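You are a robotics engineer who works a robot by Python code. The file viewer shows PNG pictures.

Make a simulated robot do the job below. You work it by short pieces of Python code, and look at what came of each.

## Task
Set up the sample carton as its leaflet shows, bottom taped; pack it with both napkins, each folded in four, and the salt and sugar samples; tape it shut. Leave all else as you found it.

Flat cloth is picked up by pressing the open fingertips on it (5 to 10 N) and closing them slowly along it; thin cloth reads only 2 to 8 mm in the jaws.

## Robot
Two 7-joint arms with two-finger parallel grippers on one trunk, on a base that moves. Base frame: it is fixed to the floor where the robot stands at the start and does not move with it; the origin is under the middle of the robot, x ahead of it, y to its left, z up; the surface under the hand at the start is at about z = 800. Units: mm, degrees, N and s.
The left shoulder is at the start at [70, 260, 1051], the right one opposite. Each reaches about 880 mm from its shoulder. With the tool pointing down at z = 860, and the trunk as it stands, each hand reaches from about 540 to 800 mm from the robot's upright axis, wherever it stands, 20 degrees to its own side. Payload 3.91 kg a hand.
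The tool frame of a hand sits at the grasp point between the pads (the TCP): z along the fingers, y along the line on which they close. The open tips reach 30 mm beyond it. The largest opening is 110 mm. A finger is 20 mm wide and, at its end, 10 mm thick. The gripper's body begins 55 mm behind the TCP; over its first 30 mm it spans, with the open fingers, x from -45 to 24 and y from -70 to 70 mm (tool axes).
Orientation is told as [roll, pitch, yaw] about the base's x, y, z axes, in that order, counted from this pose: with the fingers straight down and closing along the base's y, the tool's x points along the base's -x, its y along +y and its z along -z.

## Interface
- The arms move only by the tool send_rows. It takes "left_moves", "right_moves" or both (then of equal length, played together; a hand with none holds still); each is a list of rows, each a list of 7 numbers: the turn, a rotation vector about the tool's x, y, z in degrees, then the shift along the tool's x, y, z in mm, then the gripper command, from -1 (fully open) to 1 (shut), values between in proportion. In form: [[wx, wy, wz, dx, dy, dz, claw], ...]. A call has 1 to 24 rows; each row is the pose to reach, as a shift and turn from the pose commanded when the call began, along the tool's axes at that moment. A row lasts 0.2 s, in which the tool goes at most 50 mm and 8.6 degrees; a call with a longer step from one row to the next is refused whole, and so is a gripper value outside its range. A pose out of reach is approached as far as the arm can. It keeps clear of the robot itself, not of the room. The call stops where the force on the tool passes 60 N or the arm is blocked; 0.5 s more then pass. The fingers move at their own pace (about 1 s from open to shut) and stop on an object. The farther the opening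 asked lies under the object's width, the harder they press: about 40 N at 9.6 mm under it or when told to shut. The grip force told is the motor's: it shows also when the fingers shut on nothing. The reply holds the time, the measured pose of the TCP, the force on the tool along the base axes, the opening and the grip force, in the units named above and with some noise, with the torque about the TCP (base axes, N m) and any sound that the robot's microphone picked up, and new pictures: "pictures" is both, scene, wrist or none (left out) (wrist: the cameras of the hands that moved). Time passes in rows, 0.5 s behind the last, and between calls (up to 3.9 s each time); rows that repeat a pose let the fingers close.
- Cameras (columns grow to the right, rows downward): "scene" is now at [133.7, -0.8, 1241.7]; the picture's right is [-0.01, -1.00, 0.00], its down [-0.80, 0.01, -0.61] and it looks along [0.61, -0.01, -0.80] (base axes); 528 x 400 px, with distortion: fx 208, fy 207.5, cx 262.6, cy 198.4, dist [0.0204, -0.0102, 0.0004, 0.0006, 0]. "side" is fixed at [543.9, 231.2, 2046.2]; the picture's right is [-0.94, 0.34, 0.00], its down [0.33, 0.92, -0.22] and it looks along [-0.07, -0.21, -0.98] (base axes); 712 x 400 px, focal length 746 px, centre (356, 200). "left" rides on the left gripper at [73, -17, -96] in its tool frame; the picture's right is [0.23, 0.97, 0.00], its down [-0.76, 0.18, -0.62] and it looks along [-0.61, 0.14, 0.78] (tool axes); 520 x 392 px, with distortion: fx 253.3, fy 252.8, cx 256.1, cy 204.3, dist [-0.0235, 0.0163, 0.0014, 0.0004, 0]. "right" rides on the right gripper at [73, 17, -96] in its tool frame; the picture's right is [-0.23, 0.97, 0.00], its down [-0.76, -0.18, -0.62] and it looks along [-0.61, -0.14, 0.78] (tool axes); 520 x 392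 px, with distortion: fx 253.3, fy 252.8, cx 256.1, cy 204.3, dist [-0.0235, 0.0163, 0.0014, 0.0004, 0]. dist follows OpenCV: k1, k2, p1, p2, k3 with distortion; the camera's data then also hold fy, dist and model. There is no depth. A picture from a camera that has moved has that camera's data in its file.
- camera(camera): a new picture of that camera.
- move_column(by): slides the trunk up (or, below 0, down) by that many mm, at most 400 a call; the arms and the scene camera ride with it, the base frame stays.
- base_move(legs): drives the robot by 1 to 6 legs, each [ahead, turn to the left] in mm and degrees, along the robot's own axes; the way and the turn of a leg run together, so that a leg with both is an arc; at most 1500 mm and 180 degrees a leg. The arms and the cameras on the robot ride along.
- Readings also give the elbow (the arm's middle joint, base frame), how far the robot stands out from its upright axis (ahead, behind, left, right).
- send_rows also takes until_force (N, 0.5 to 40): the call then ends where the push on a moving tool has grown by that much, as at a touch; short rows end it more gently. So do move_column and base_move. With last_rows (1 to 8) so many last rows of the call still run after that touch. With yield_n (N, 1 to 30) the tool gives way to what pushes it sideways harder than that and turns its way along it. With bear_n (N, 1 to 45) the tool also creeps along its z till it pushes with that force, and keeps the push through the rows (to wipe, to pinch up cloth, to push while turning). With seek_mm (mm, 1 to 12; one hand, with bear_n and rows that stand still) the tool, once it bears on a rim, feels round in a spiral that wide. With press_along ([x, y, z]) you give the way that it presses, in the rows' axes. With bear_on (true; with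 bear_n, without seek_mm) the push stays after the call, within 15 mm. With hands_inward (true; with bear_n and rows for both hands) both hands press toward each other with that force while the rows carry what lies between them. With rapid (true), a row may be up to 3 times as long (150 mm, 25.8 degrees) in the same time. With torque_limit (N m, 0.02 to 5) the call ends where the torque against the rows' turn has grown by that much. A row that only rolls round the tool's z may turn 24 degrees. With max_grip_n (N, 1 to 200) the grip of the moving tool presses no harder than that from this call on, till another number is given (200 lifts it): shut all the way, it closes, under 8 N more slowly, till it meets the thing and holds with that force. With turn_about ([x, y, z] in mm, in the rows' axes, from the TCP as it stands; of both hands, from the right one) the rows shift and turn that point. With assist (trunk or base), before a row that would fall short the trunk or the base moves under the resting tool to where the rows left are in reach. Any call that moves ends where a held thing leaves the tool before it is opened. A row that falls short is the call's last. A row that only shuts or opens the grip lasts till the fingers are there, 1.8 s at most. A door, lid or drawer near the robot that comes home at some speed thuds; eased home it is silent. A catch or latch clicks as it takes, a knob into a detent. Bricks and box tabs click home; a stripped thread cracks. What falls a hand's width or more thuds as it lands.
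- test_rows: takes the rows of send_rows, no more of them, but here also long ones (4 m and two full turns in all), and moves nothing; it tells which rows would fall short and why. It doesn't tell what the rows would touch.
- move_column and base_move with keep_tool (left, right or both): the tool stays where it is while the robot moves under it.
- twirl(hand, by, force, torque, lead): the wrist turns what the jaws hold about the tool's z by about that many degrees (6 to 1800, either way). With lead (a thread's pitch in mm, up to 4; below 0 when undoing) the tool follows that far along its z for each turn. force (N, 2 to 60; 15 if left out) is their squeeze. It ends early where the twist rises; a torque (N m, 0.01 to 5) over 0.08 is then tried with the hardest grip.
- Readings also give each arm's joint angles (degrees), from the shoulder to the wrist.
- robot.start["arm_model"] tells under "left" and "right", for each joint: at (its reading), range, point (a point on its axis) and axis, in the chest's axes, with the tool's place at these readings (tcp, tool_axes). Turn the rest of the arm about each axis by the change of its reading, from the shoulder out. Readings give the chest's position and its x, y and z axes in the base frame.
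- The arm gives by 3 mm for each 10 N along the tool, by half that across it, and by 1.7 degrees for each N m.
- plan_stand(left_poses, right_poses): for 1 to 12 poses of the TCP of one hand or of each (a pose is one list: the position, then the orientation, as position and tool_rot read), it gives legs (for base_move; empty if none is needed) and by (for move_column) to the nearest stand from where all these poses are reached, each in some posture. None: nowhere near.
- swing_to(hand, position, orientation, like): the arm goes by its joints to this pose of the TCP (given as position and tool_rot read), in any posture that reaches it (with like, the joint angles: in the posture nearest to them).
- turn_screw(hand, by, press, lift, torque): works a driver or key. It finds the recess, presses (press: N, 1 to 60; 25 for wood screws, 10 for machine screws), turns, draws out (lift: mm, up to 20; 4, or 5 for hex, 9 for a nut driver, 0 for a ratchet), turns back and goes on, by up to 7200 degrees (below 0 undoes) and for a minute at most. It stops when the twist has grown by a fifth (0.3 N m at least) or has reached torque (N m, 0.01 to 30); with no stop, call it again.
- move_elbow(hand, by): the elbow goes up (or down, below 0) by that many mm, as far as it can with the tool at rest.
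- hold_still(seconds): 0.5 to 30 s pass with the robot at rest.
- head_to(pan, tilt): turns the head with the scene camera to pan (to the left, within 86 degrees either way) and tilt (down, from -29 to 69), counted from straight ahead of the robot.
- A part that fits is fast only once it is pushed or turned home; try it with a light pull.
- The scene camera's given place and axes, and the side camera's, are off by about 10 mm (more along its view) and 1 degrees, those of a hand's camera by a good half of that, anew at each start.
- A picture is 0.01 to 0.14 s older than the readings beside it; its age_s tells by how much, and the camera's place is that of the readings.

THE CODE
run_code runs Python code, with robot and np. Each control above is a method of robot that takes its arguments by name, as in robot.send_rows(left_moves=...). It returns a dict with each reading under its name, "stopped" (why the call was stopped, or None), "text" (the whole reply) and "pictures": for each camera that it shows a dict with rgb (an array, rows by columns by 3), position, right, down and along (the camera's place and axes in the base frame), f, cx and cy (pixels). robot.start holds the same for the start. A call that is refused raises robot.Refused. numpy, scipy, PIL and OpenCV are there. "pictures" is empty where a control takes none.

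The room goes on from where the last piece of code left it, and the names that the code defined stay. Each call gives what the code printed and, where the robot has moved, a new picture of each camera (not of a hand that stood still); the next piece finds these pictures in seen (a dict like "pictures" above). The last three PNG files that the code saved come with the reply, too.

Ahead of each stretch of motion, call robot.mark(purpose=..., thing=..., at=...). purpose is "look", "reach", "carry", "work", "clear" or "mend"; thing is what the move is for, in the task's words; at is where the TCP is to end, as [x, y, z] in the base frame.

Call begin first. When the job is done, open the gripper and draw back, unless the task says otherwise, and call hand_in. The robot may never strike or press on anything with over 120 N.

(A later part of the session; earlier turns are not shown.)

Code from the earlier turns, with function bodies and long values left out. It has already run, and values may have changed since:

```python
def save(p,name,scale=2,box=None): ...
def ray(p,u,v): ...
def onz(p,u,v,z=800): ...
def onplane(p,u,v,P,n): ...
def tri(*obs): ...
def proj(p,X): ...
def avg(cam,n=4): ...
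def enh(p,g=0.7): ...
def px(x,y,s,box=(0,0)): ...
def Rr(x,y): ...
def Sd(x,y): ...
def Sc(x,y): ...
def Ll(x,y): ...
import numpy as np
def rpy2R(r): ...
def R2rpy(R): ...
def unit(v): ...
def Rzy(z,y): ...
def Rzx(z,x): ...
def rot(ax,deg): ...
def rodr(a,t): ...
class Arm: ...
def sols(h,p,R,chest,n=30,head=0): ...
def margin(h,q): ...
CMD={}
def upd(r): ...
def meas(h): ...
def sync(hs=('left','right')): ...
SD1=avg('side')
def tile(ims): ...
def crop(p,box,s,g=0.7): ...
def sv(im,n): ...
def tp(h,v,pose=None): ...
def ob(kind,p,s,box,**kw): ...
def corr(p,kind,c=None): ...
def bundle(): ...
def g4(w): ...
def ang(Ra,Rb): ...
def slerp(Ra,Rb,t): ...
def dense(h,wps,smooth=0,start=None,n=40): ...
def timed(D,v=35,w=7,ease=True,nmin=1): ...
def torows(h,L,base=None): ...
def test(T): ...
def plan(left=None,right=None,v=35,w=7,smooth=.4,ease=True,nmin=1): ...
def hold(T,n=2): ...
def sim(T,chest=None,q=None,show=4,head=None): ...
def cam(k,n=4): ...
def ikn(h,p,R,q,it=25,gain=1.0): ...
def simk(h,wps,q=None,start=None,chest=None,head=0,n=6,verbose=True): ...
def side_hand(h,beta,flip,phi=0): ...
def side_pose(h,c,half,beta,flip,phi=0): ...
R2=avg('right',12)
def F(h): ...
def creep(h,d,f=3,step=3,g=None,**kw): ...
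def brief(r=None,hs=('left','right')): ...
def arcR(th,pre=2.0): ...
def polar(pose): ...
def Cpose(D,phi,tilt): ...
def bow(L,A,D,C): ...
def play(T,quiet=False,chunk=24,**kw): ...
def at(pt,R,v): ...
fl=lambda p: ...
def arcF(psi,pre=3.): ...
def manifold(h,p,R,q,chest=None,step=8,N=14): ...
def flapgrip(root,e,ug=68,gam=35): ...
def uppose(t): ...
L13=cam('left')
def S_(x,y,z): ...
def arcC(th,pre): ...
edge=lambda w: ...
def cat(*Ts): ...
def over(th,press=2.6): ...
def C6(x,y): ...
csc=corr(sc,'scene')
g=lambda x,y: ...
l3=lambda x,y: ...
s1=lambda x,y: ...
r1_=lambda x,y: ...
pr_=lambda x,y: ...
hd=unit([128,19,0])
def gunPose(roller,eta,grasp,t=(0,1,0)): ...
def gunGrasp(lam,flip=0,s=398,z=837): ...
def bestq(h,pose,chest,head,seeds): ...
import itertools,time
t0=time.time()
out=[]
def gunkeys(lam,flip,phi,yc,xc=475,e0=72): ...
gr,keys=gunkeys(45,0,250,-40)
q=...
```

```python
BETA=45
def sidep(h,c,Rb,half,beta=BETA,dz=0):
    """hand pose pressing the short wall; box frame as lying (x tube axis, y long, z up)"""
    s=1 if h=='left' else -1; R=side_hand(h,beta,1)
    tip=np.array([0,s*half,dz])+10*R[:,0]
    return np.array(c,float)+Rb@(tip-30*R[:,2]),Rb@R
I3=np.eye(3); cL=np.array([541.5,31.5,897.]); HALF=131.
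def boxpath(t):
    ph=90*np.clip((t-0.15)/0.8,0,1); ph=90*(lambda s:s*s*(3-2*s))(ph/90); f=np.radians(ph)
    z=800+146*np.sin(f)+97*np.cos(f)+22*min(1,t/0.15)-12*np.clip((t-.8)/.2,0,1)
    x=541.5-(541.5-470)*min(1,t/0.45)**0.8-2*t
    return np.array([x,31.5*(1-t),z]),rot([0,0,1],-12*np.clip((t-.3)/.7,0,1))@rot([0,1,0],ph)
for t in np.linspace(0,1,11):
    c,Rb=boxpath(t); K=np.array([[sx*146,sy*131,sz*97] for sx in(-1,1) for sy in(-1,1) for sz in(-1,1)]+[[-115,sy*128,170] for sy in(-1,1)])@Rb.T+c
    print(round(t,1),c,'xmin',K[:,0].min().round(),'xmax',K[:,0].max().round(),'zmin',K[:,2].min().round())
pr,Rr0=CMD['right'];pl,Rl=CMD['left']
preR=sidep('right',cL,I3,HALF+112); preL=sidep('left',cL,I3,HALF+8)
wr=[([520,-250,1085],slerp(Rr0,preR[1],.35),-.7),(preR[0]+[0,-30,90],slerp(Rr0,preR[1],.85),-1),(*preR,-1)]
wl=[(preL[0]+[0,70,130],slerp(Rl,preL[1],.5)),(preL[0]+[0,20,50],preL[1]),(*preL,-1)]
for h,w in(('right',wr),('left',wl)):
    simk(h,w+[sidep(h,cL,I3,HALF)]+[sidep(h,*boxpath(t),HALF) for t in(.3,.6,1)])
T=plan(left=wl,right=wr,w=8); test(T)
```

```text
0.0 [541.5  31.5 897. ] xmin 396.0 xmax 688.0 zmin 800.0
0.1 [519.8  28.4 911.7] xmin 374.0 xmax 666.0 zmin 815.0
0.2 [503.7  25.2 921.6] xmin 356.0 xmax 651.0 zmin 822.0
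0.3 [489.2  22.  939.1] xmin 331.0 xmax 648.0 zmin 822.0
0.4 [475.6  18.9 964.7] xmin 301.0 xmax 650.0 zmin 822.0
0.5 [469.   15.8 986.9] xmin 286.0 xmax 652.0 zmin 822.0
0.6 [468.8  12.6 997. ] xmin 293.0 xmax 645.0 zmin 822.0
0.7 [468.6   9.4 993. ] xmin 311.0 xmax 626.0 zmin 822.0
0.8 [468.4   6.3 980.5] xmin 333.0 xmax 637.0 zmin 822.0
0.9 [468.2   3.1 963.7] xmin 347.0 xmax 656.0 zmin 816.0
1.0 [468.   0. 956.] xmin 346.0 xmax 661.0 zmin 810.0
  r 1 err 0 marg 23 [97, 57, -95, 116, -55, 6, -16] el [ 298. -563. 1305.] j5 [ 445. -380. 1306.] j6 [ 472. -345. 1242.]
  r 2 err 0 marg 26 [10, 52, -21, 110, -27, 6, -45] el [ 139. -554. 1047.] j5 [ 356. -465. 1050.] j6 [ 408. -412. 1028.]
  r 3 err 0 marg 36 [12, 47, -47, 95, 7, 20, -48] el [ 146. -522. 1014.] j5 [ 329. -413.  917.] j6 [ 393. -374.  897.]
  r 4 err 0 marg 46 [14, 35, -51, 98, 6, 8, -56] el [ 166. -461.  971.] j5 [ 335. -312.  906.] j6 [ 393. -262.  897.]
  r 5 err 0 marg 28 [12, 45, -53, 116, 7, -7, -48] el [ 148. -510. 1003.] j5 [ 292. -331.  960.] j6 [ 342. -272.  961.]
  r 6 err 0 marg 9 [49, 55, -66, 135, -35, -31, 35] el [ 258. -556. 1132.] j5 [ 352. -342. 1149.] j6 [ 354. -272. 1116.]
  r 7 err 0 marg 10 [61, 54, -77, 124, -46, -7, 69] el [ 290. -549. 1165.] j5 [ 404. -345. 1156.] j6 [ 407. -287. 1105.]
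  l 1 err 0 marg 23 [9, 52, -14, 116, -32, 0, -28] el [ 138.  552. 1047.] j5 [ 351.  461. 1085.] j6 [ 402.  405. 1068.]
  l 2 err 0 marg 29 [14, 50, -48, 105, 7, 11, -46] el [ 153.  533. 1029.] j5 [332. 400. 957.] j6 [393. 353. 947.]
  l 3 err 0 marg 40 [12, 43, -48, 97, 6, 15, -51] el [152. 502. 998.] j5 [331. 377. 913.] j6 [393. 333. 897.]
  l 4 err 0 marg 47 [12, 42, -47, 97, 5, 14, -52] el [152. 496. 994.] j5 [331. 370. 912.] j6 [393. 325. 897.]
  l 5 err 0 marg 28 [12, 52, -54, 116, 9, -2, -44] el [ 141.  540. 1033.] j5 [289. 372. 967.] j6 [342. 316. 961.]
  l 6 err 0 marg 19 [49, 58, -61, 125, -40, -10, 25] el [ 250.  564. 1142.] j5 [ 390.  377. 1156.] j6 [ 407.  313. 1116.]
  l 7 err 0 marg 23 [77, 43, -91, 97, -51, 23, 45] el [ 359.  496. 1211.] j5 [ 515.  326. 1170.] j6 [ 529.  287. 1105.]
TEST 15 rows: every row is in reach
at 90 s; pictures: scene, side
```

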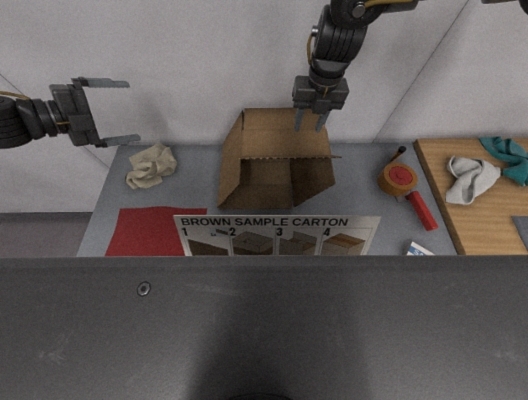

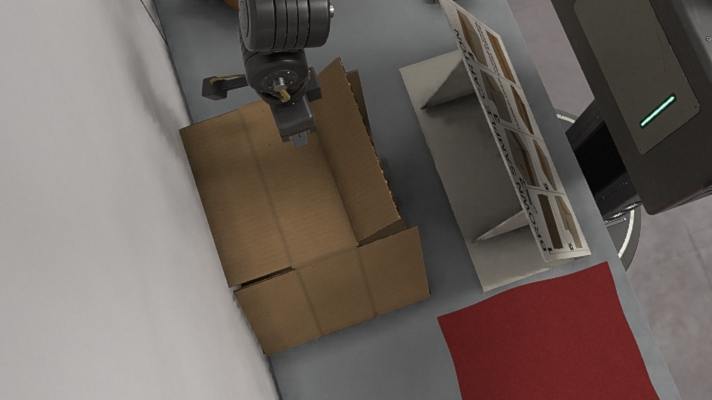

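```python
robot.mark(purpose="reach",thing="sample carton",at=fl(preR[0]))
r=play(T)
robot.mark(purpose="work",thing="sample carton",at=fl(sidep('right',cL,I3,HALF)[0]))
hr=[236,224,210,196,182,168,156,146,139,135,133,133,133]; hl=[130,120,116,118,121,124,127,130,132,133,133,133,133]
T={'left':[(*sidep('left',cL,I3,a),-1) for a in hl],'right':[(*sidep('right',cL,I3,a),-1) for a in hr]}
r=play(T)
```

```text
NOTE ['stops so far: 1, the hardest at 67 N']
stopped: None | clock 94.4
L [526.5, 198.6, 897.9] [89.7, 0.0, -135.2] F [0.6, -0.5, 0.1] M [0.03, 0.02, 0.01] w 110.1 0.1 q [43, 49, -103, 95, 44, 9, -34]
R [528.1, -238.9, 891.9] [-90.5, 0.0, 134.8] F [0.6, 0.0, -0.2] M [-0.03, 0.02, 0.04] w 109.1 0.0 q [41, 51, -101, 91, 45, 14, -30]
NOTE ['left_mean force: [0.67, 1.87, 0.34]', 'right_mean force: [0.48, -2.92, 0.1]', 'stops so far: 1, the hardest at 67 N']
stopped: None | clock 97.2
L [526.1, 193.5, 897.6] [89.7, 0.0, -135.1] F [0.8, 2.1, 0.4] M [0.02, 0.02, 0.01] w 110.1 0.1 q [43, 48, -104, 95, 45, 8, -34]
R [528.9, -130.1, 892.1] [-90.5, 0.0, 134.7] F [0.7, -3.0, 0.1] M [-0.04, 0.03, 0.02] w 109.1 0.1 q [41, 40, -101, 94, 44, 3, -38]
at 97 s; pictures: scene, right, left, side
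```

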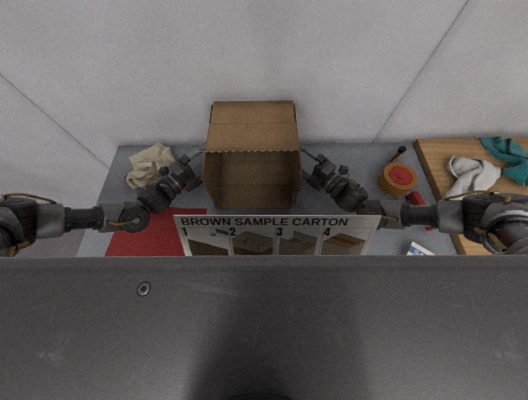

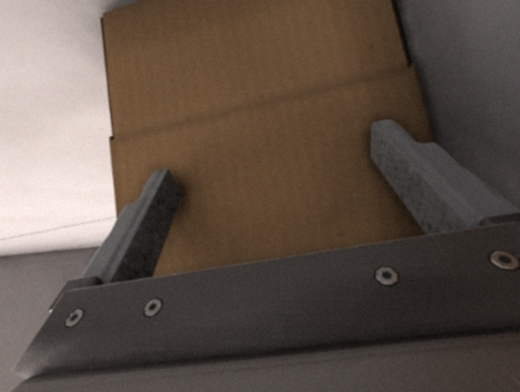

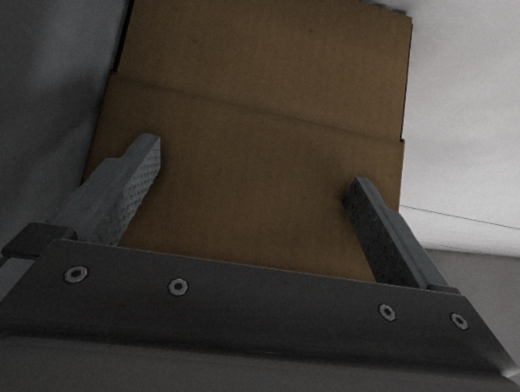

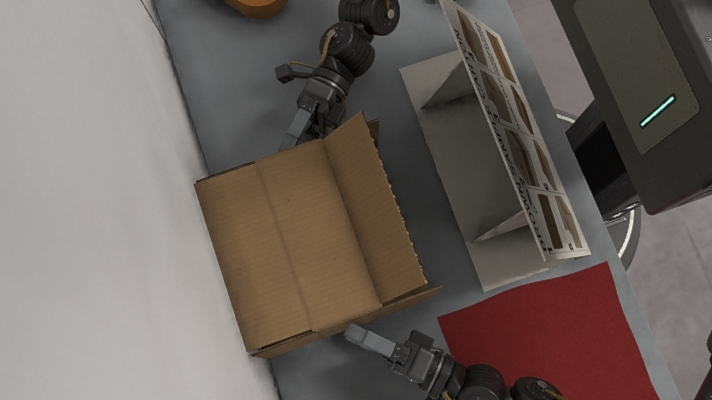

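```python
CMD['right']=(CMD['right'][0]+[0.7,0.9,-5.1],rot([1,0,0],0.4)@CMD['right'][1] if False else CMD['right'][1])
DZ={'left':0.7,'right':-5.1}
def holdrow(c,Rb,half): return {h:(*sidep(h,c,Rb,half,dz=DZ[h]),-1) for h in('left','right')}
def rowsT(lst): return {h:[d[h] for d in lst] for h in('left','right')}
r=play(rowsT([holdrow(cL,I3,a) for a in(131.5,130,129,129,129)]))
```

```text
NOTE ['left_mean force: [-0.1, 9.16, -0.55]', 'right_mean force: [0.42, -9.83, 0.3]', 'stops so far: 1, the hardest at 67 N']
stopped: None | clock 98.3
L [525.9, 192.9, 897.8] [89.6, 0.1, -134.7] F [-0.3, 9.8, -0.3] M [0.01, 0.02, 0.12] w 110.1 0.1 q [43, 48, -104, 96, 45, 7, -34]
R [528.5, -130.1, 891.9] [-90.6, -0.1, 134.3] F [0.6, -10.2, -0.1] M [0.08, 0.03, -0.11] w 109.1 0.0 q [41, 40, -101, 94, 44, 3, -38]
at 98 s; pictures: scene, side
```

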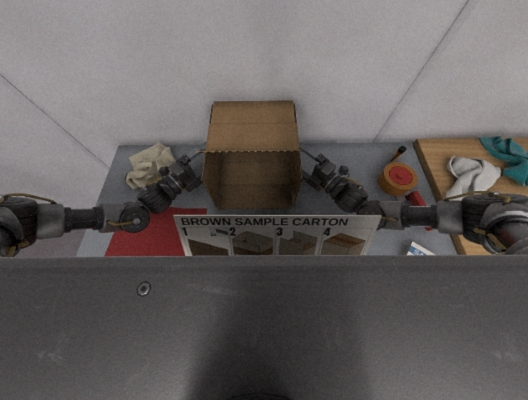

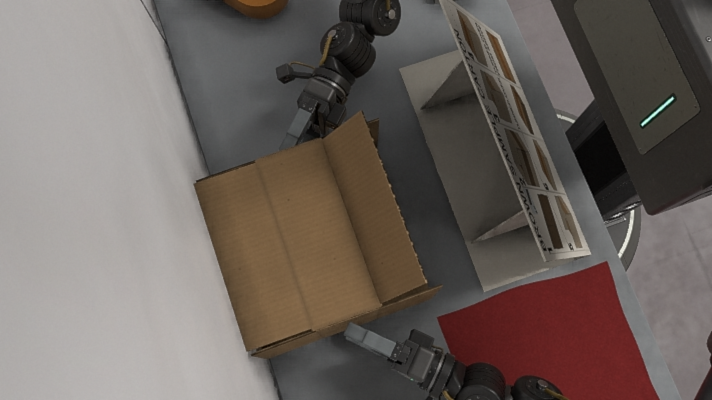

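```python
HS=127.3
ts=np.r_[0,0.02,0.05,0.09,np.arange(0.13,0.3,0.04),np.arange(0.32,0.551,0.023)]
T=rowsT([holdrow(*boxpath(t),HS) for t in ts]); test(T)
robot.mark(purpose="carry",thing="sample carton",at=fl(holdrow(*boxpath(1),HS)['right'][0]))
r=play(T); print(ts[-1])
```

```text
TEST 20 rows: every row is in reach
NOTE ['stops so far: 1, the hardest at 67 N']
stopped: None | clock 102.8
L [470.0, 171.4, 1004.8] [54.5, -29.7, -129.4] F [1.1, 3.2, 0.1] M [0.16, 0.04, -0.08] w 110.1 0.1 q [75, 61, -106, 128, -7, -15, 17]
R [443.6, -141.6, 1000.0] [-55.1, -29.9, 121.2] F [0.1, -3.0, 0.0] M [-0.15, 0.07, 0.13] w 109.1 0.1 q [70, 56, -108, 135, 2, -35, 15]
0.5500000000000003
at 103 s; pictures: scene, right, left, side
```

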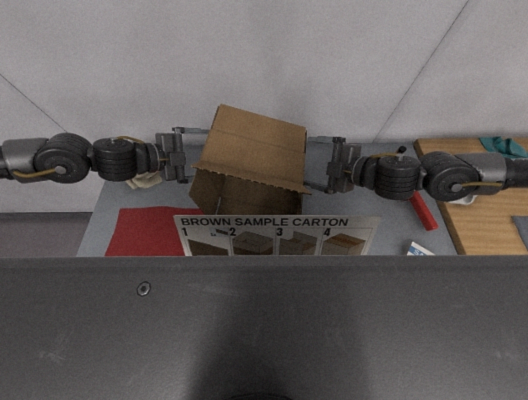

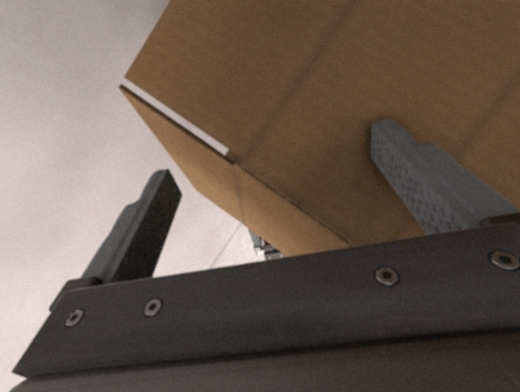

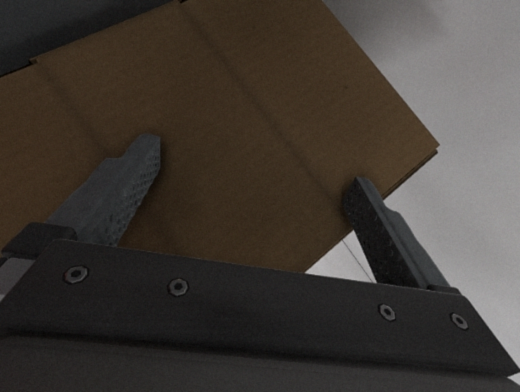

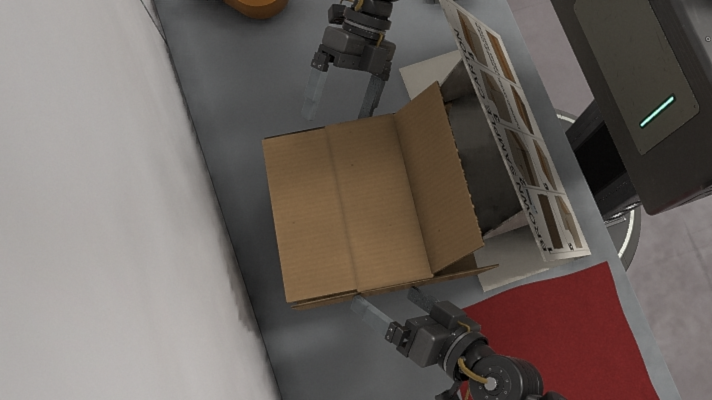

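```python
L18=cam('left',8);R18=cam('right',8);SC18=cam('scene',8);SD18=cam('side',8)
sv(crop(SC18,(150,80,380,225),7),'a.png'); sv(crop(SD18,(240,50,540,340),5),'b.png'); sv(tile([crop(L18,(0,0,520,300),2,.55),crop(R18,(0,0,520,300),2)]),'c.png')
for h in('left','right'): print(h,[tp(h,[-10,s*60,30]) for s in(-1,1)])
```

```text
left [array([435.6, 145.9, 952.2]), array([ 520.2,  139.1, 1037.1])]
right [array([ 497.8, -117.3, 1032.8]), array([ 413.7, -110.9,  947.4])]
at 103 s; pictures: a.png, b.png
```

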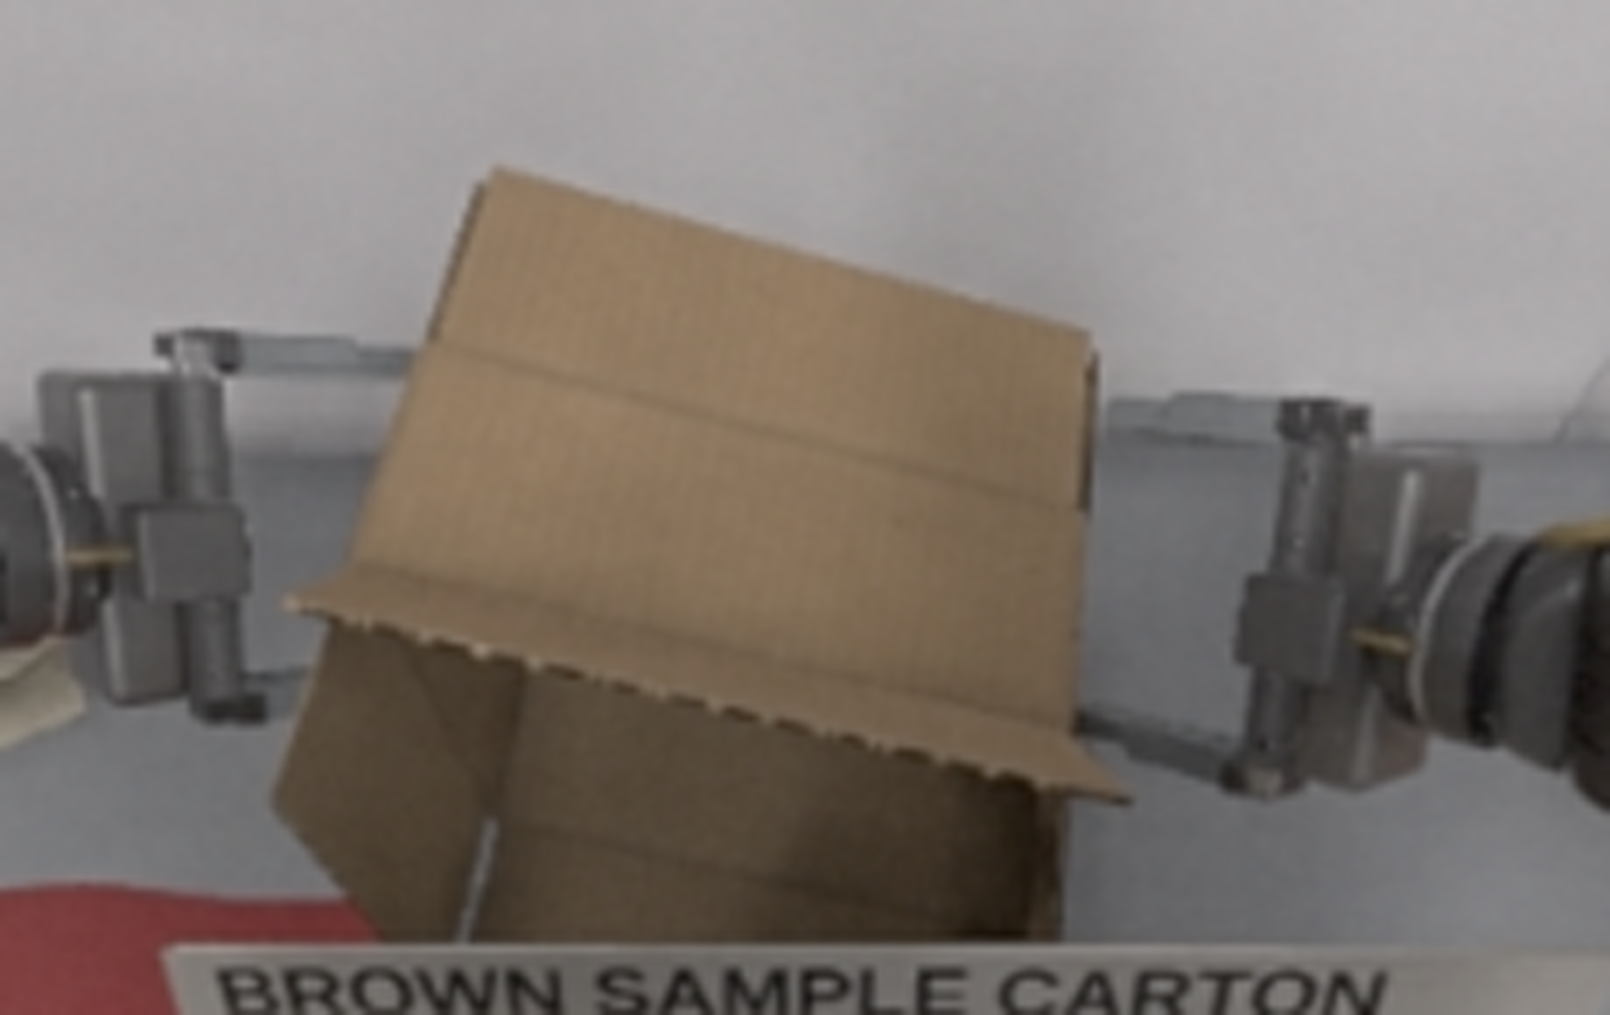

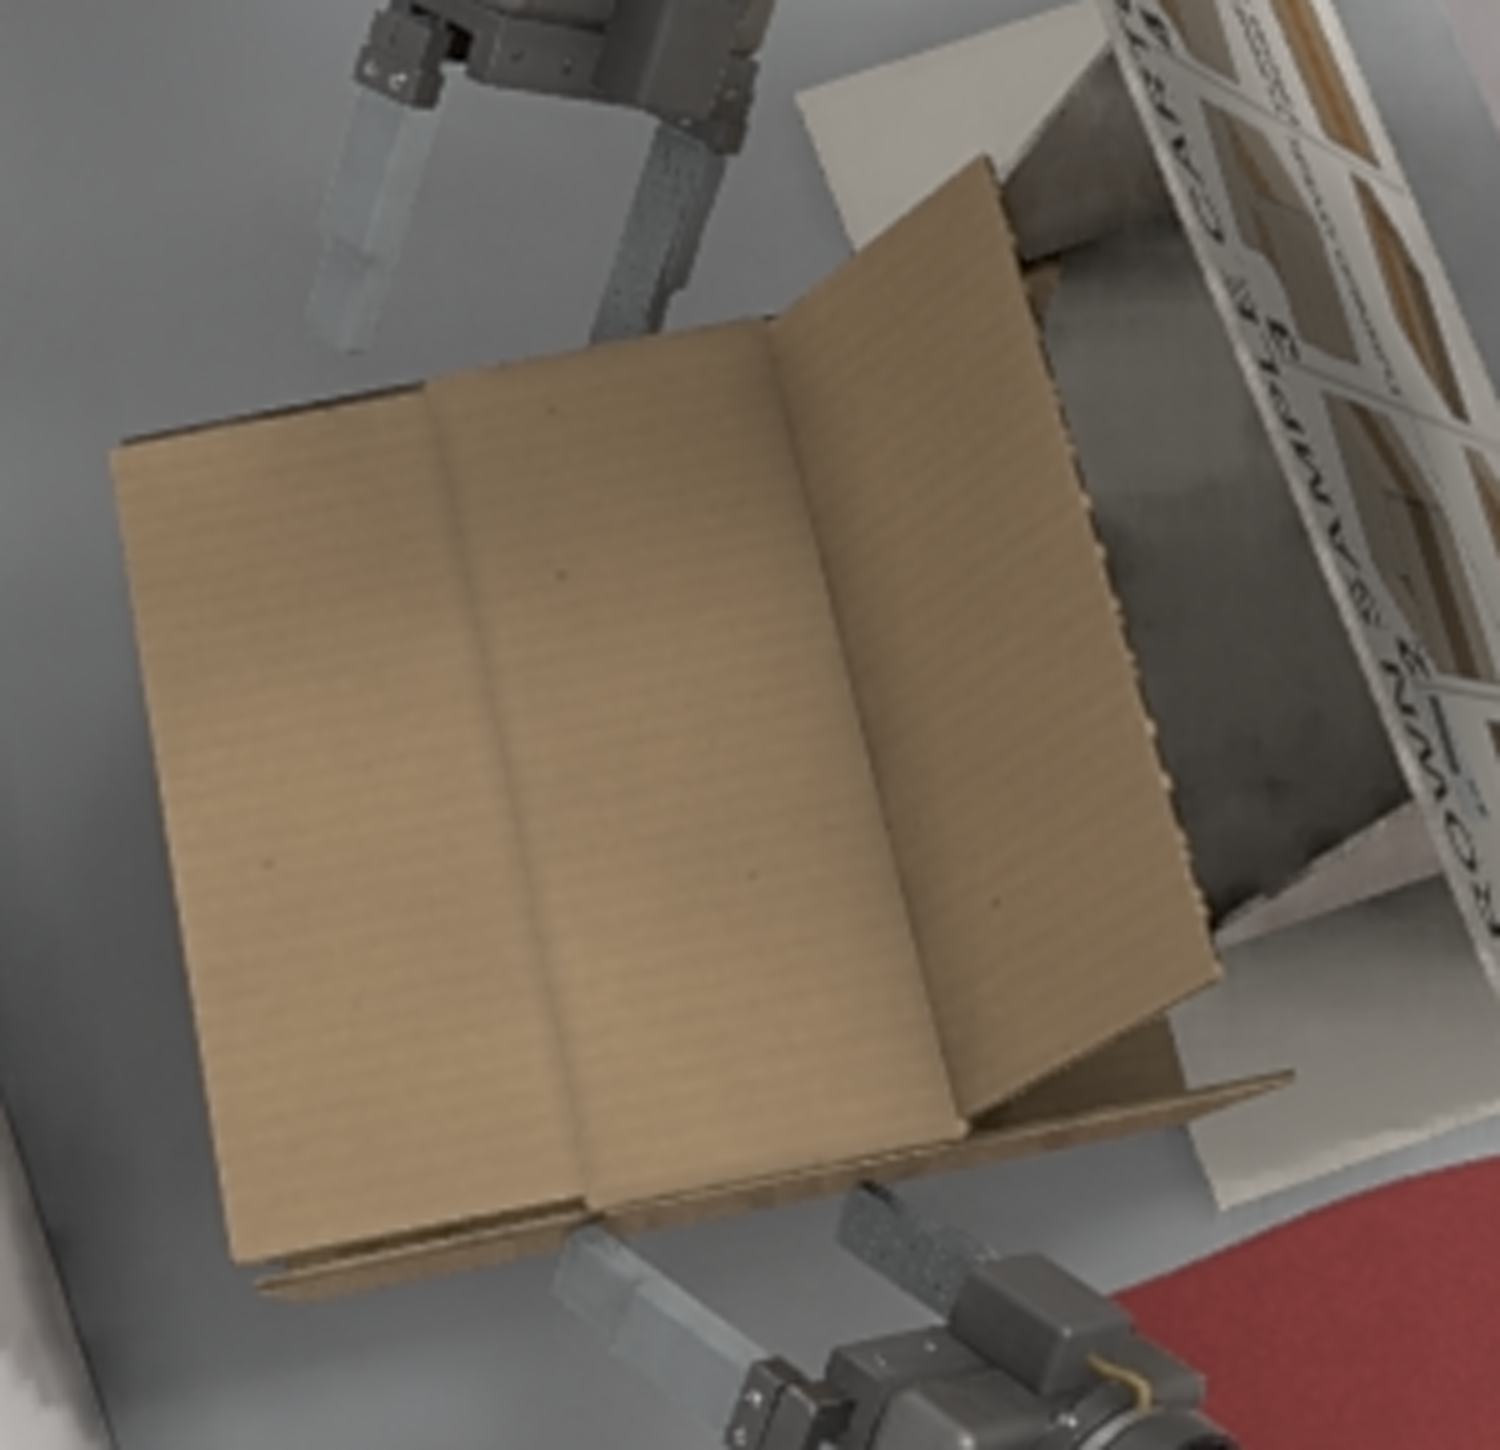

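```python
def c7(x,y): return (SC18,*px(x,y,7,(150,80)))
def s5(x,y): return (SD18,*px(x,y,5,(240,50)))
P={}
P['topfarL']=tri(c7(497,167),s5(235,1262),(L18,440,147))
P['topfarR']=tri(c7(1088,332),s5(110,452),(R18,125,77))
P['Dfar']=tri(c7(432,343),s5(590,1205))
P['Cfar']=tri(c7(1088,515),s5(425,385),(R18,232,158))
P['Dnear']=tri(c7(350,565),s5(965,1130))
P['Cnear']=tri(c7(1072,733),s5(772,320))
P['flapL']=tri(c7(285,603),s5(1222,975)); P['flapR']=tri(c7(1130,800),s5(987,153))
P['shortLtop']=tri(c7(272,800),s5(1295,1073))
for k,v in P.items(): print(k,v)
print('ribs',onz(SD18,423,108,802),onz(corr(SD1,'side'),423,108,802),onz(corr(SD1,'side'),473,241,802),'leaf corner',onz(SD18,*px(797,97,5,(240,50)),802),onz(SD18,*px(1222,1210,5,(240,50)),802),onz(corr(SD1,'side'),399.5,69,802))
print('Afar',onplane(L18,182,2,[520,139,1037],[0.17,0.97,0.15]),'Anear',onplane(L18,33,61,[520,139,1037],[0.17,0.97,0.15]))
```

```text
topfarL (array([ 612.2,  118.4, 1049.5]), [1.1, 1.7, 2.1])
topfarR (array([ 573.9, -126.3,  990.8]), [2.6, 1.8, 3.1])
Dfar (array([ 516.9,  134.8, 1050.5]), [1.2, 1.2])
Cfar (array([ 479.4, -116.4,  993.2]), [0.8, 1.3, 1.3])
Dnear (array([ 415.3,  151.1, 1052. ]), [0.1, 0.1])
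Cnear (array([376. , -99.1, 998.5]), [1.5, 1.5])
flapL (array([ 350.1,  141.8, 1122.1]), [0.7, 0.7])
flapR (array([ 313.4, -101.1, 1067.8]), [0.0, 0.0])
shortLtop (array([ 326.2,  166.1, 1048.9]), [0.5, 0.5])
ribs [ 292.8 -152.3  802. ] [ 292.8 -152.3  802. ] [297.8  98.1 802. ] leaf corner [ 306.8 -235.5  802. ] [312.2 183.5 802. ] [ 306.  -235.2  802. ]
Afar [499.7 164.4 895.5] Anear [425.5 177.3 896.7]
at 103 s; pictures: none, as the robot has not moved
```

```python
robot.mark(purpose="mend",thing="sample carton",at=[420,-230,900])
pl,Rl=CMD['left'];pr,Rr0=CMD['right']
BETA=32
Rb0=rot([0,0,1],-9); c0=np.array([452,45,897.])
preR=sidep('right',c0,Rb0,HALF+120,BETA); preL=sidep('left',c0,Rb0,HALF+30,BETA)
wl=[(pl+[2,22,-10],Rl),(pl+[5,48,-25],Rl),(pl+[5,60,-45],slerp(Rl,preL[1],.4)),(*preL,-1)]
wr=[(pr+[0,-4,-2],Rr0),(pr+[-3,-25,-4],Rr0),(pr+[-15,-100,-20],slerp(Rr0,preR[1],.3)),(*preR,-1)]
T=plan(left=wl,right=wr,v=14,w=6,smooth=.3); test(T); sim(T,show=6)
for h,p in(('left',preL),('right',preR)): print(h,'box',tp(h,[-75,0,-115],p),'j6',tp(h,[0,0,-190],p),'cam',tp(h,[90,0,-96],p))
```

```text
TEST 17 rows: every row is in reach
l 0 0.1 [75, 61, -106, 127, -7, -14, 16] el [ 268.  578. 1215.] j5 [ 367.  384. 1129.] j6 [ 387.  316. 1097.]
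l 6 0.0 [68, 66, -108, 119, 4, -1, 1] el [ 233.  595. 1202.] j5 [ 352.  432. 1082.] j6 [ 387.  371. 1050.]
l 12 0.0 [54, 61, -109, 104, 26, 21, -22] el [ 234.  578. 1149.] j5 [336. 450. 982.] j6 [389. 400. 956.]
l 16 0.0 [47, 55, -108, 90, 37, 36, -29] el [ 241.  553. 1107.] j5 [339. 452. 919.] j6 [400. 410. 897.]
left worst 0.2
r 0 0.0 [71, 56, -109, 135, 2, -35, 15] el [ 287. -559. 1191.] j5 [ 331. -343. 1113.] j6 [ 339. -268. 1095.]
r 6 0.0 [65, 66, -109, 134, 10, -24, 1] el [ 227. -595. 1193.] j5 [ 299. -397. 1091.] j6 [ 324. -326. 1074.]
r 12 0.0 [46, 66, -112, 122, 39, 1, -33] el [ 189. -595. 1145.] j5 [ 236. -429.  988.] j6 [ 288. -373.  973.]
r 16 0.0 [36, 59, -112, 108, 53, 16, -44] el [ 191. -568. 1092.] j5 [ 215. -422.  912.] j6 [ 276. -376.  897.]
right worst 0.1
left box [360.7 312.1 897. ] j6 [400.4 410.4 897. ] cam [520.  359.1 897. ]
right box [ 268.6 -269.7  897. ] j6 [ 275.9 -375.5  897. ] cam [ 405.5 -363.6  897. ]
at 103 s; pictures: scene, side
```

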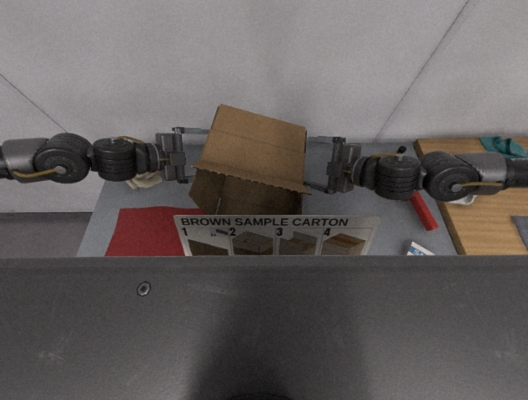

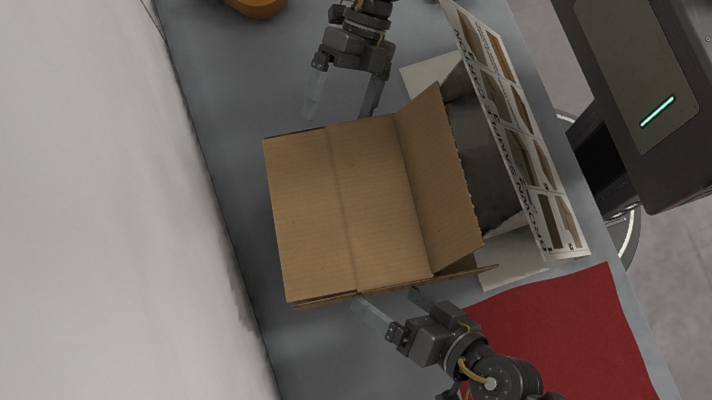

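```python
wl=[(pl+[2,22,-10],Rl),(pl+[5,48,-25],Rl),(pl+[5,60,-45],slerp(Rl,preL[1],.4)),(preL[0]+[0,0,20],preL[1],-1)]
wr=[(pr+[0,-4,-2],Rr0),(pr+[-3,-25,-4],Rr0),(pr+[-15,-100,-20],slerp(Rr0,preR[1],.3)),(preR[0]+[5,0,35],preR[1],-1)]
T=plan(left=wl,right=wr,v=12,w=6,smooth=.3); r=play(T)
L19=cam('left',6);R19=cam('right',6);SC19=cam('scene',6);SD19=cam('side',6)
sv(crop(SC19,(150,80,380,225),7),'a.png'); sv(crop(SD19,(240,50,540,340),5),'b.png')
```

```text
NOTE ['stops so far: 1, the hardest at 67 N']
stopped: None | clock 106.8
L [473.5, 235.4, 917.8] [89.7, 0.1, -156.9] F [1.1, -0.3, 0.2] M [0.05, 0.02, -0.1] w 110.1 0.1 q [50, 57, -109, 94, 36, 34, -29]
R [405.6, -232.1, 931.5] [-90.5, 0.2, 138.9] F [0.4, 0.0, -0.2] M [-0.05, 0.02, 0.01] w 109.1 0.1 q [39, 62, -111, 114, 49, 14, -45]
at 107 s; pictures: scene, right, left, side, a.png, b.png
```

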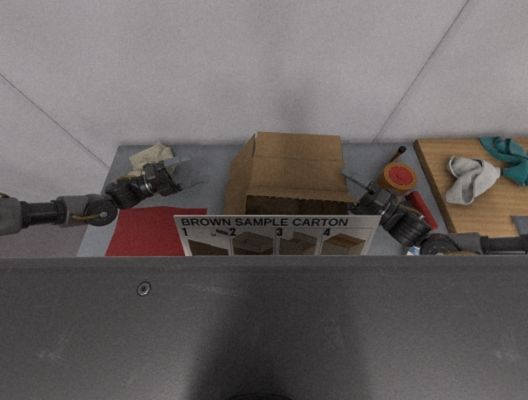

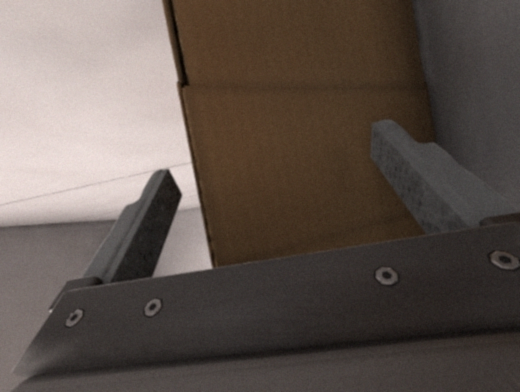

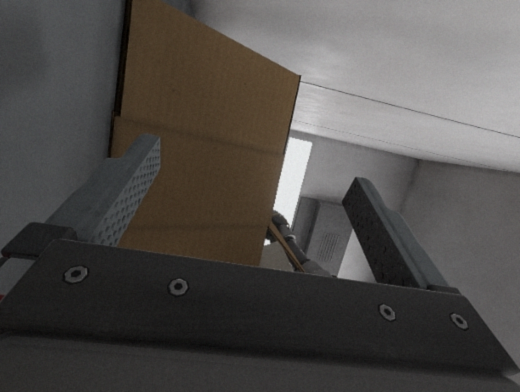

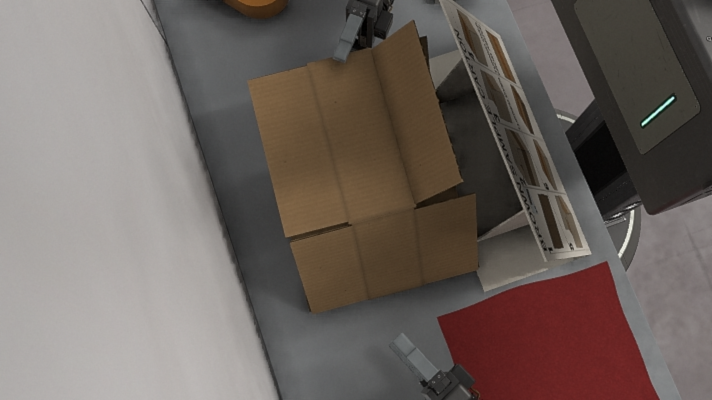

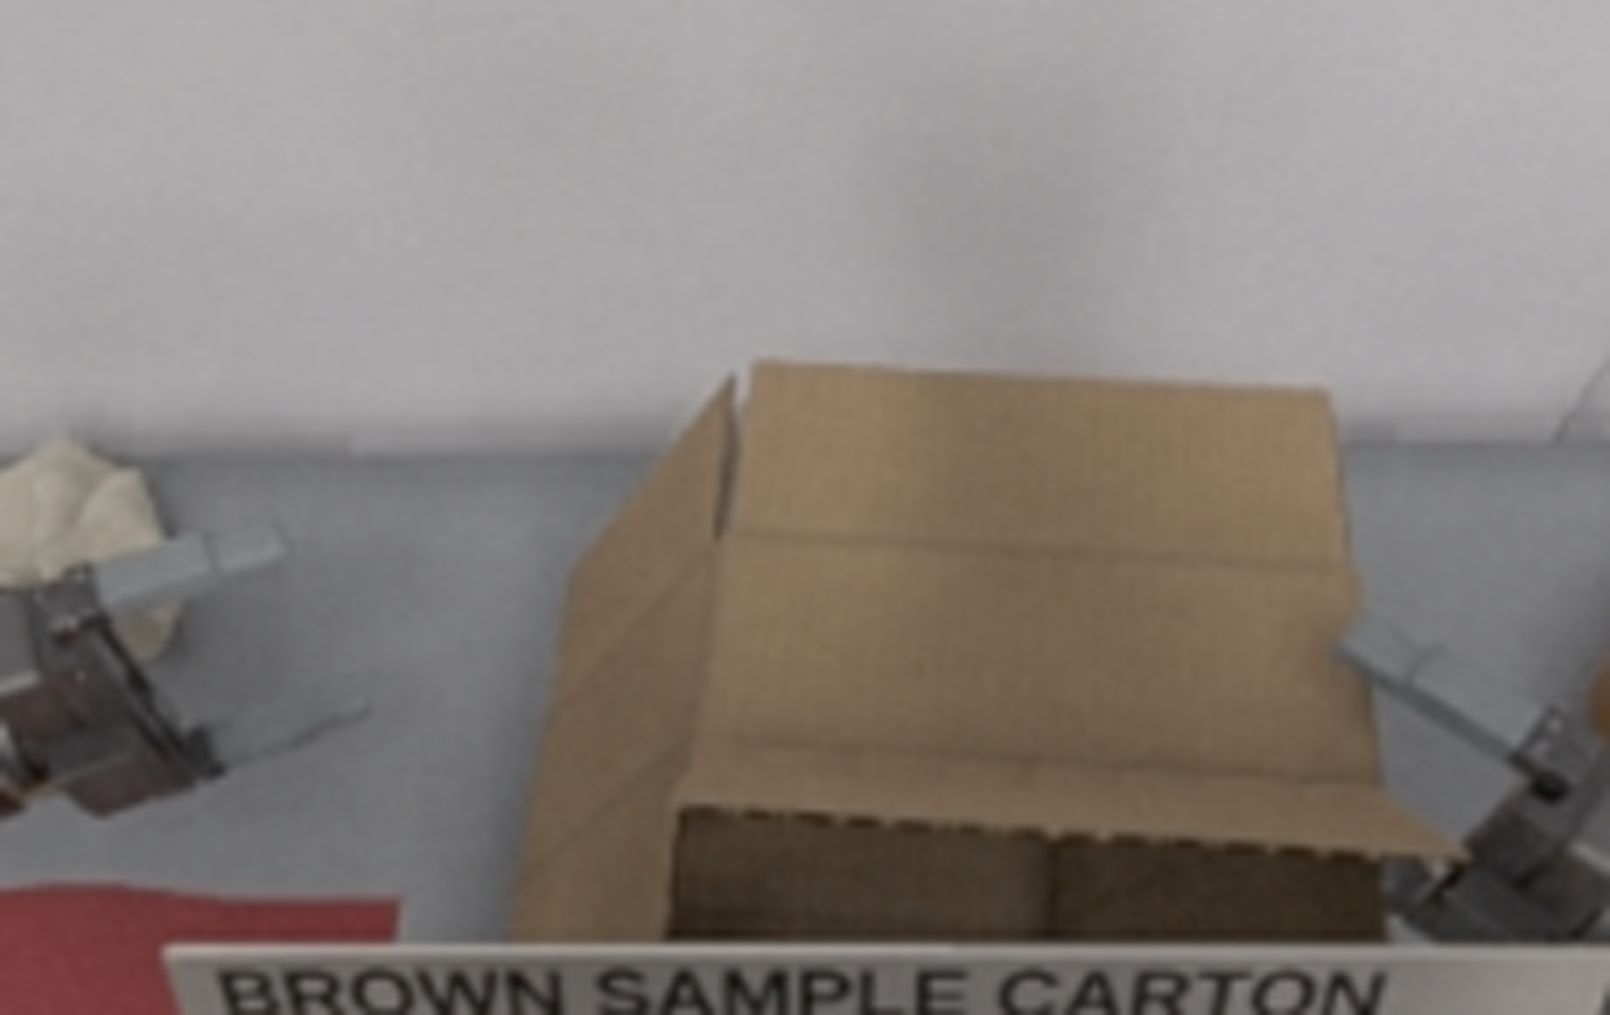

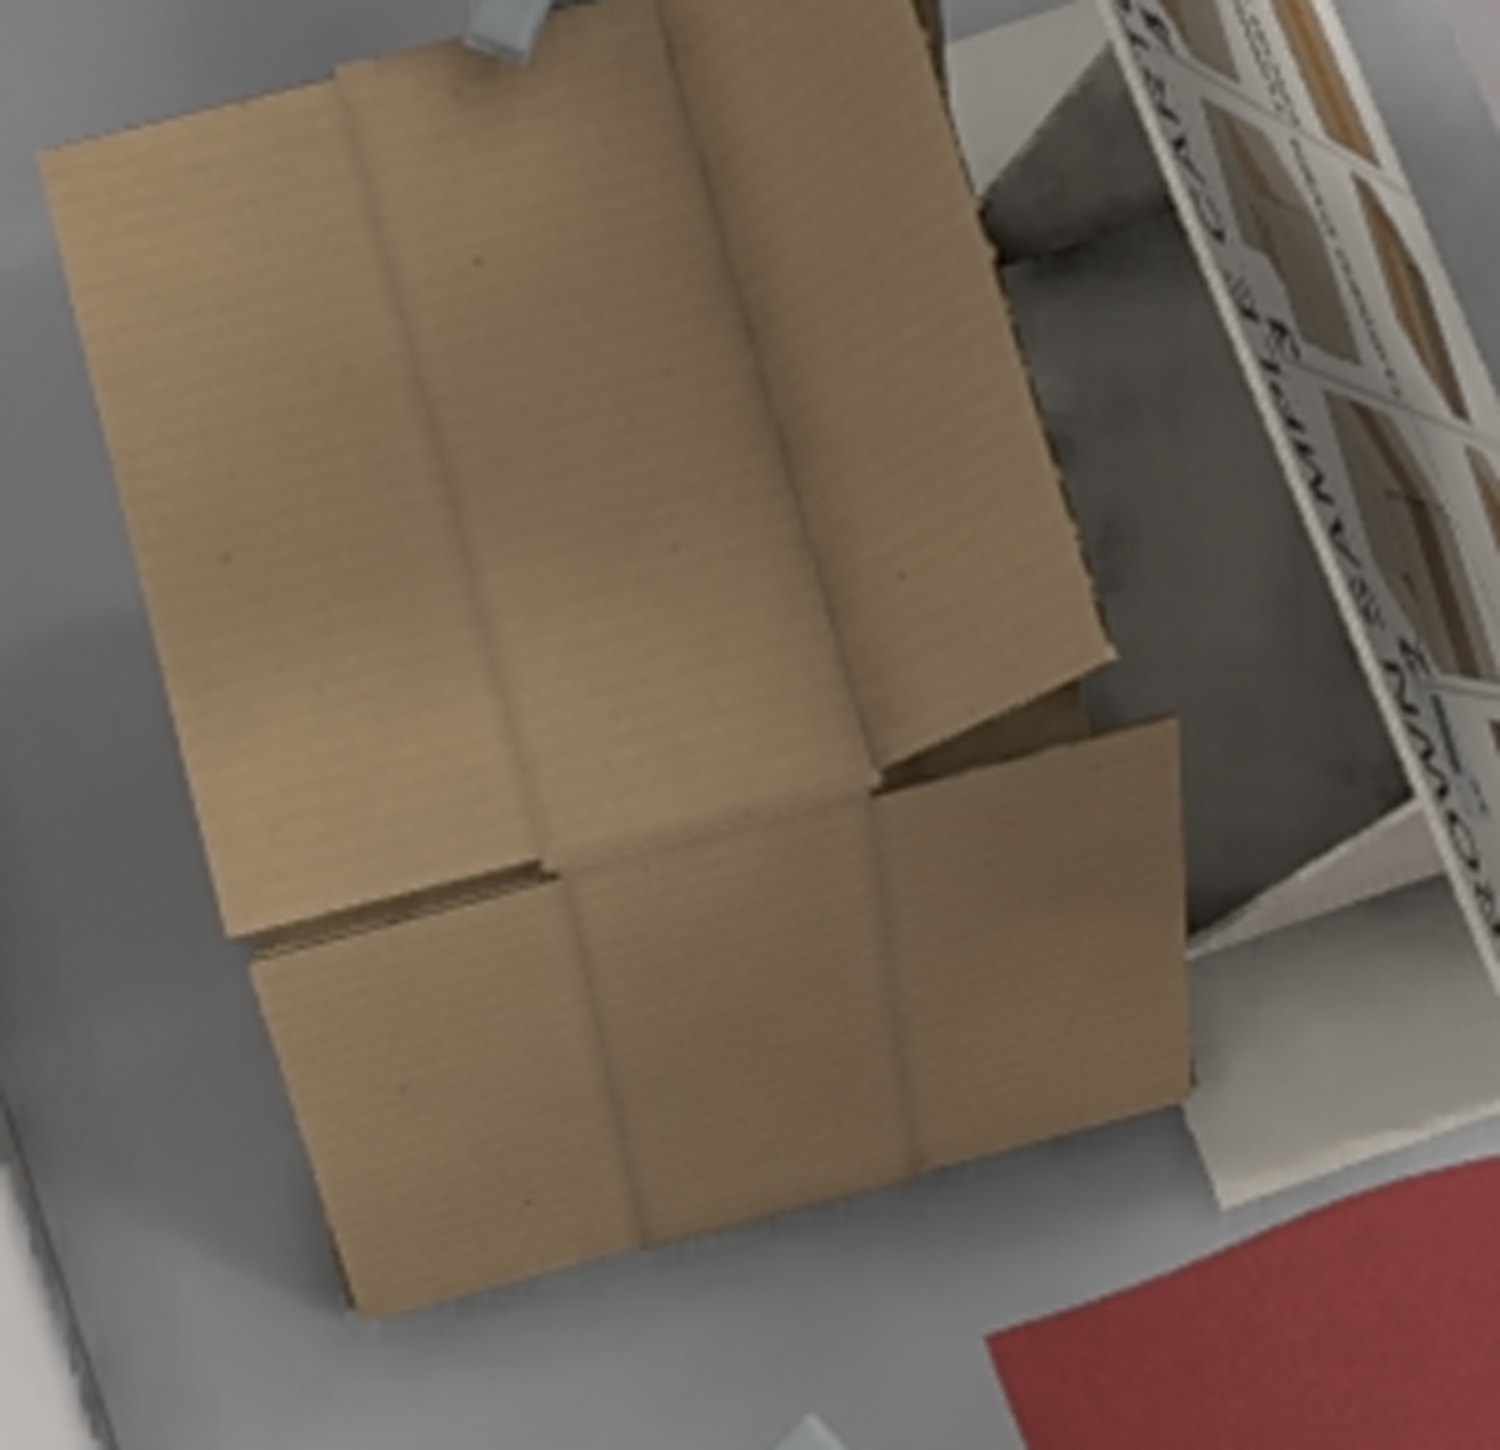

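```python
def c7(x,y): return (SC19,*px(x,y,7,(150,80)))
def s5(x,y): return (SD19,*px(x,y,5,(240,50)))
print('Dfar',tri(c7(722,538),s5(548,868)),'Dnear',tri(c7(692,742),s5(880,778)),'Cfar',tri(c7(1358,575),s5(337,67),(R19,178,82)))
print('Afar',onz(*s5(645,1247),802),onz(L19,113,117,802),'Anear',onz(*s5(922,1172),802),'tips',onz(*s5(365,1318),802),onz(*s5(1190,1100),804))
# samples
cR2=corr(R2,'right')
def r2(x,y): return (cR2,*px(x,y,3))
def l13(x,y): return (L13,*px(x,y,2))
def l13c(x,y): return (L13,*px(x,y,9,(150,115)))
def scc(x,y): return (csc,*px(x,y,3))
print('salt',tri(l13c(422,270),scc(1465,790)),tri(l13c(282,172),scc(1455,845)),onz(*l13c(300,97),800),onz(*l13c(440,205),800))
print('sugar',tri(r2(336,596),scc(1352,910),l13(329,207)),tri(scc(1437,921),l13(325,240)),onz(*r2(203,614),843))
```

```text
Dfar (array([492.1,  29.6, 964.7]), [0.2, 0.2]) Dnear (array([390.7,  38.9, 970.5]), [0.7, 0.7]) Cfar (array([ 468.5, -231.3,  965.5]), [0.5, 0.5, 0.2])
Afar [497.  130.2 802. ] [497.1 125.3 802. ] Anear [401.5 138.  802. ] tips [592.3 120.8 802. ] [308.9 145.9 804. ]
salt (array([ 272.3, -450.9,  825.2]), [0.3, 0.3]) (array([ 235.7, -415.6,  830.4]), [0.8, 0.8]) [ 233.6 -418.2  800. ] [ 272.5 -451.2  800. ]
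sugar (array([ 201.9, -332.8,  827.6]), [1.1, 1.9, 2.1]) (array([ 194.2, -382. ,  827.6]), [0.6, 0.6]) [ 139.7 -314.9  843. ]
at 107 s; pictures: none, as the robot has not moved
```

```python
sync()
Rb0=rot([0,0,1],-5.6); c0=np.array([436.5,3,898.]); DZ={'left':0,'right':0}
def holdrow(c,Rb,half,beta=None): return {h:(*sidep(h,c,Rb,half,beta or BETA,dz=DZ[h]),-1) for h in('left','right')}
preR=sidep('right',c0,Rb0,HALF+112,BETA); preL=sidep('left',c0,Rb0,HALF+2,BETA); pr,Rr0=CMD['right']
T=plan(left=[(preL[0]+[0,40,10],preL[1]),(*preL,-1)],right=[(pr+[-8,-40,-5],Rr0),(*preR,-1)],v=18)
hr=[234,222,208,194,180,166,154,145,138,134,131,128.5,126.5,126.5,126.5]; hl=[124,117,116,118,121,124,127,130,132,133,131,128.5,126.5,126.5,126.5]
T2={'left':[(*sidep('left',c0,Rb0,a,BETA),-1) for a in hl],'right':[(*sidep('right',c0,Rb0,a,BETA),-1) for a in hr]}
test(cat(T,T2))
robot.mark(purpose="mend",thing="sample carton",at=fl(T2['right'][-1][0]))
r=play(T,quiet=True); r=play(T2)
LA=cam('left');RA=cam('right')
```

```text
TEST 22 rows: every row is in reach
NOTE ['stops so far: 1, the hardest at 67 N']
NOTE ['left_mean force: [2.25, 15.56, 1.45]', 'right_mean force: [-1.58, -16.79, 1.9]', 'stops so far: 1, the hardest at 67 N']
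stopped: None | clock 111.6
L [445.3, 167.2, 898.3] [90.1, 0.1, -153.3] F [2.4, 15.9, 1.3] M [-0.05, 0.04, -0.01] w 109.9 0.1 q [45, 51, -110, 100, 38, 22, -38]
R [413.3, -159.1, 897.7] [-90.1, -0.1, 141.8] F [-1.6, -16.9, 2.0] M [-0.02, 0.05, -0.07] w 109.1 0.0 q [38, 51, -111, 109, 49, 9, -47]
at 112 s; pictures: scene, right, left, side
```

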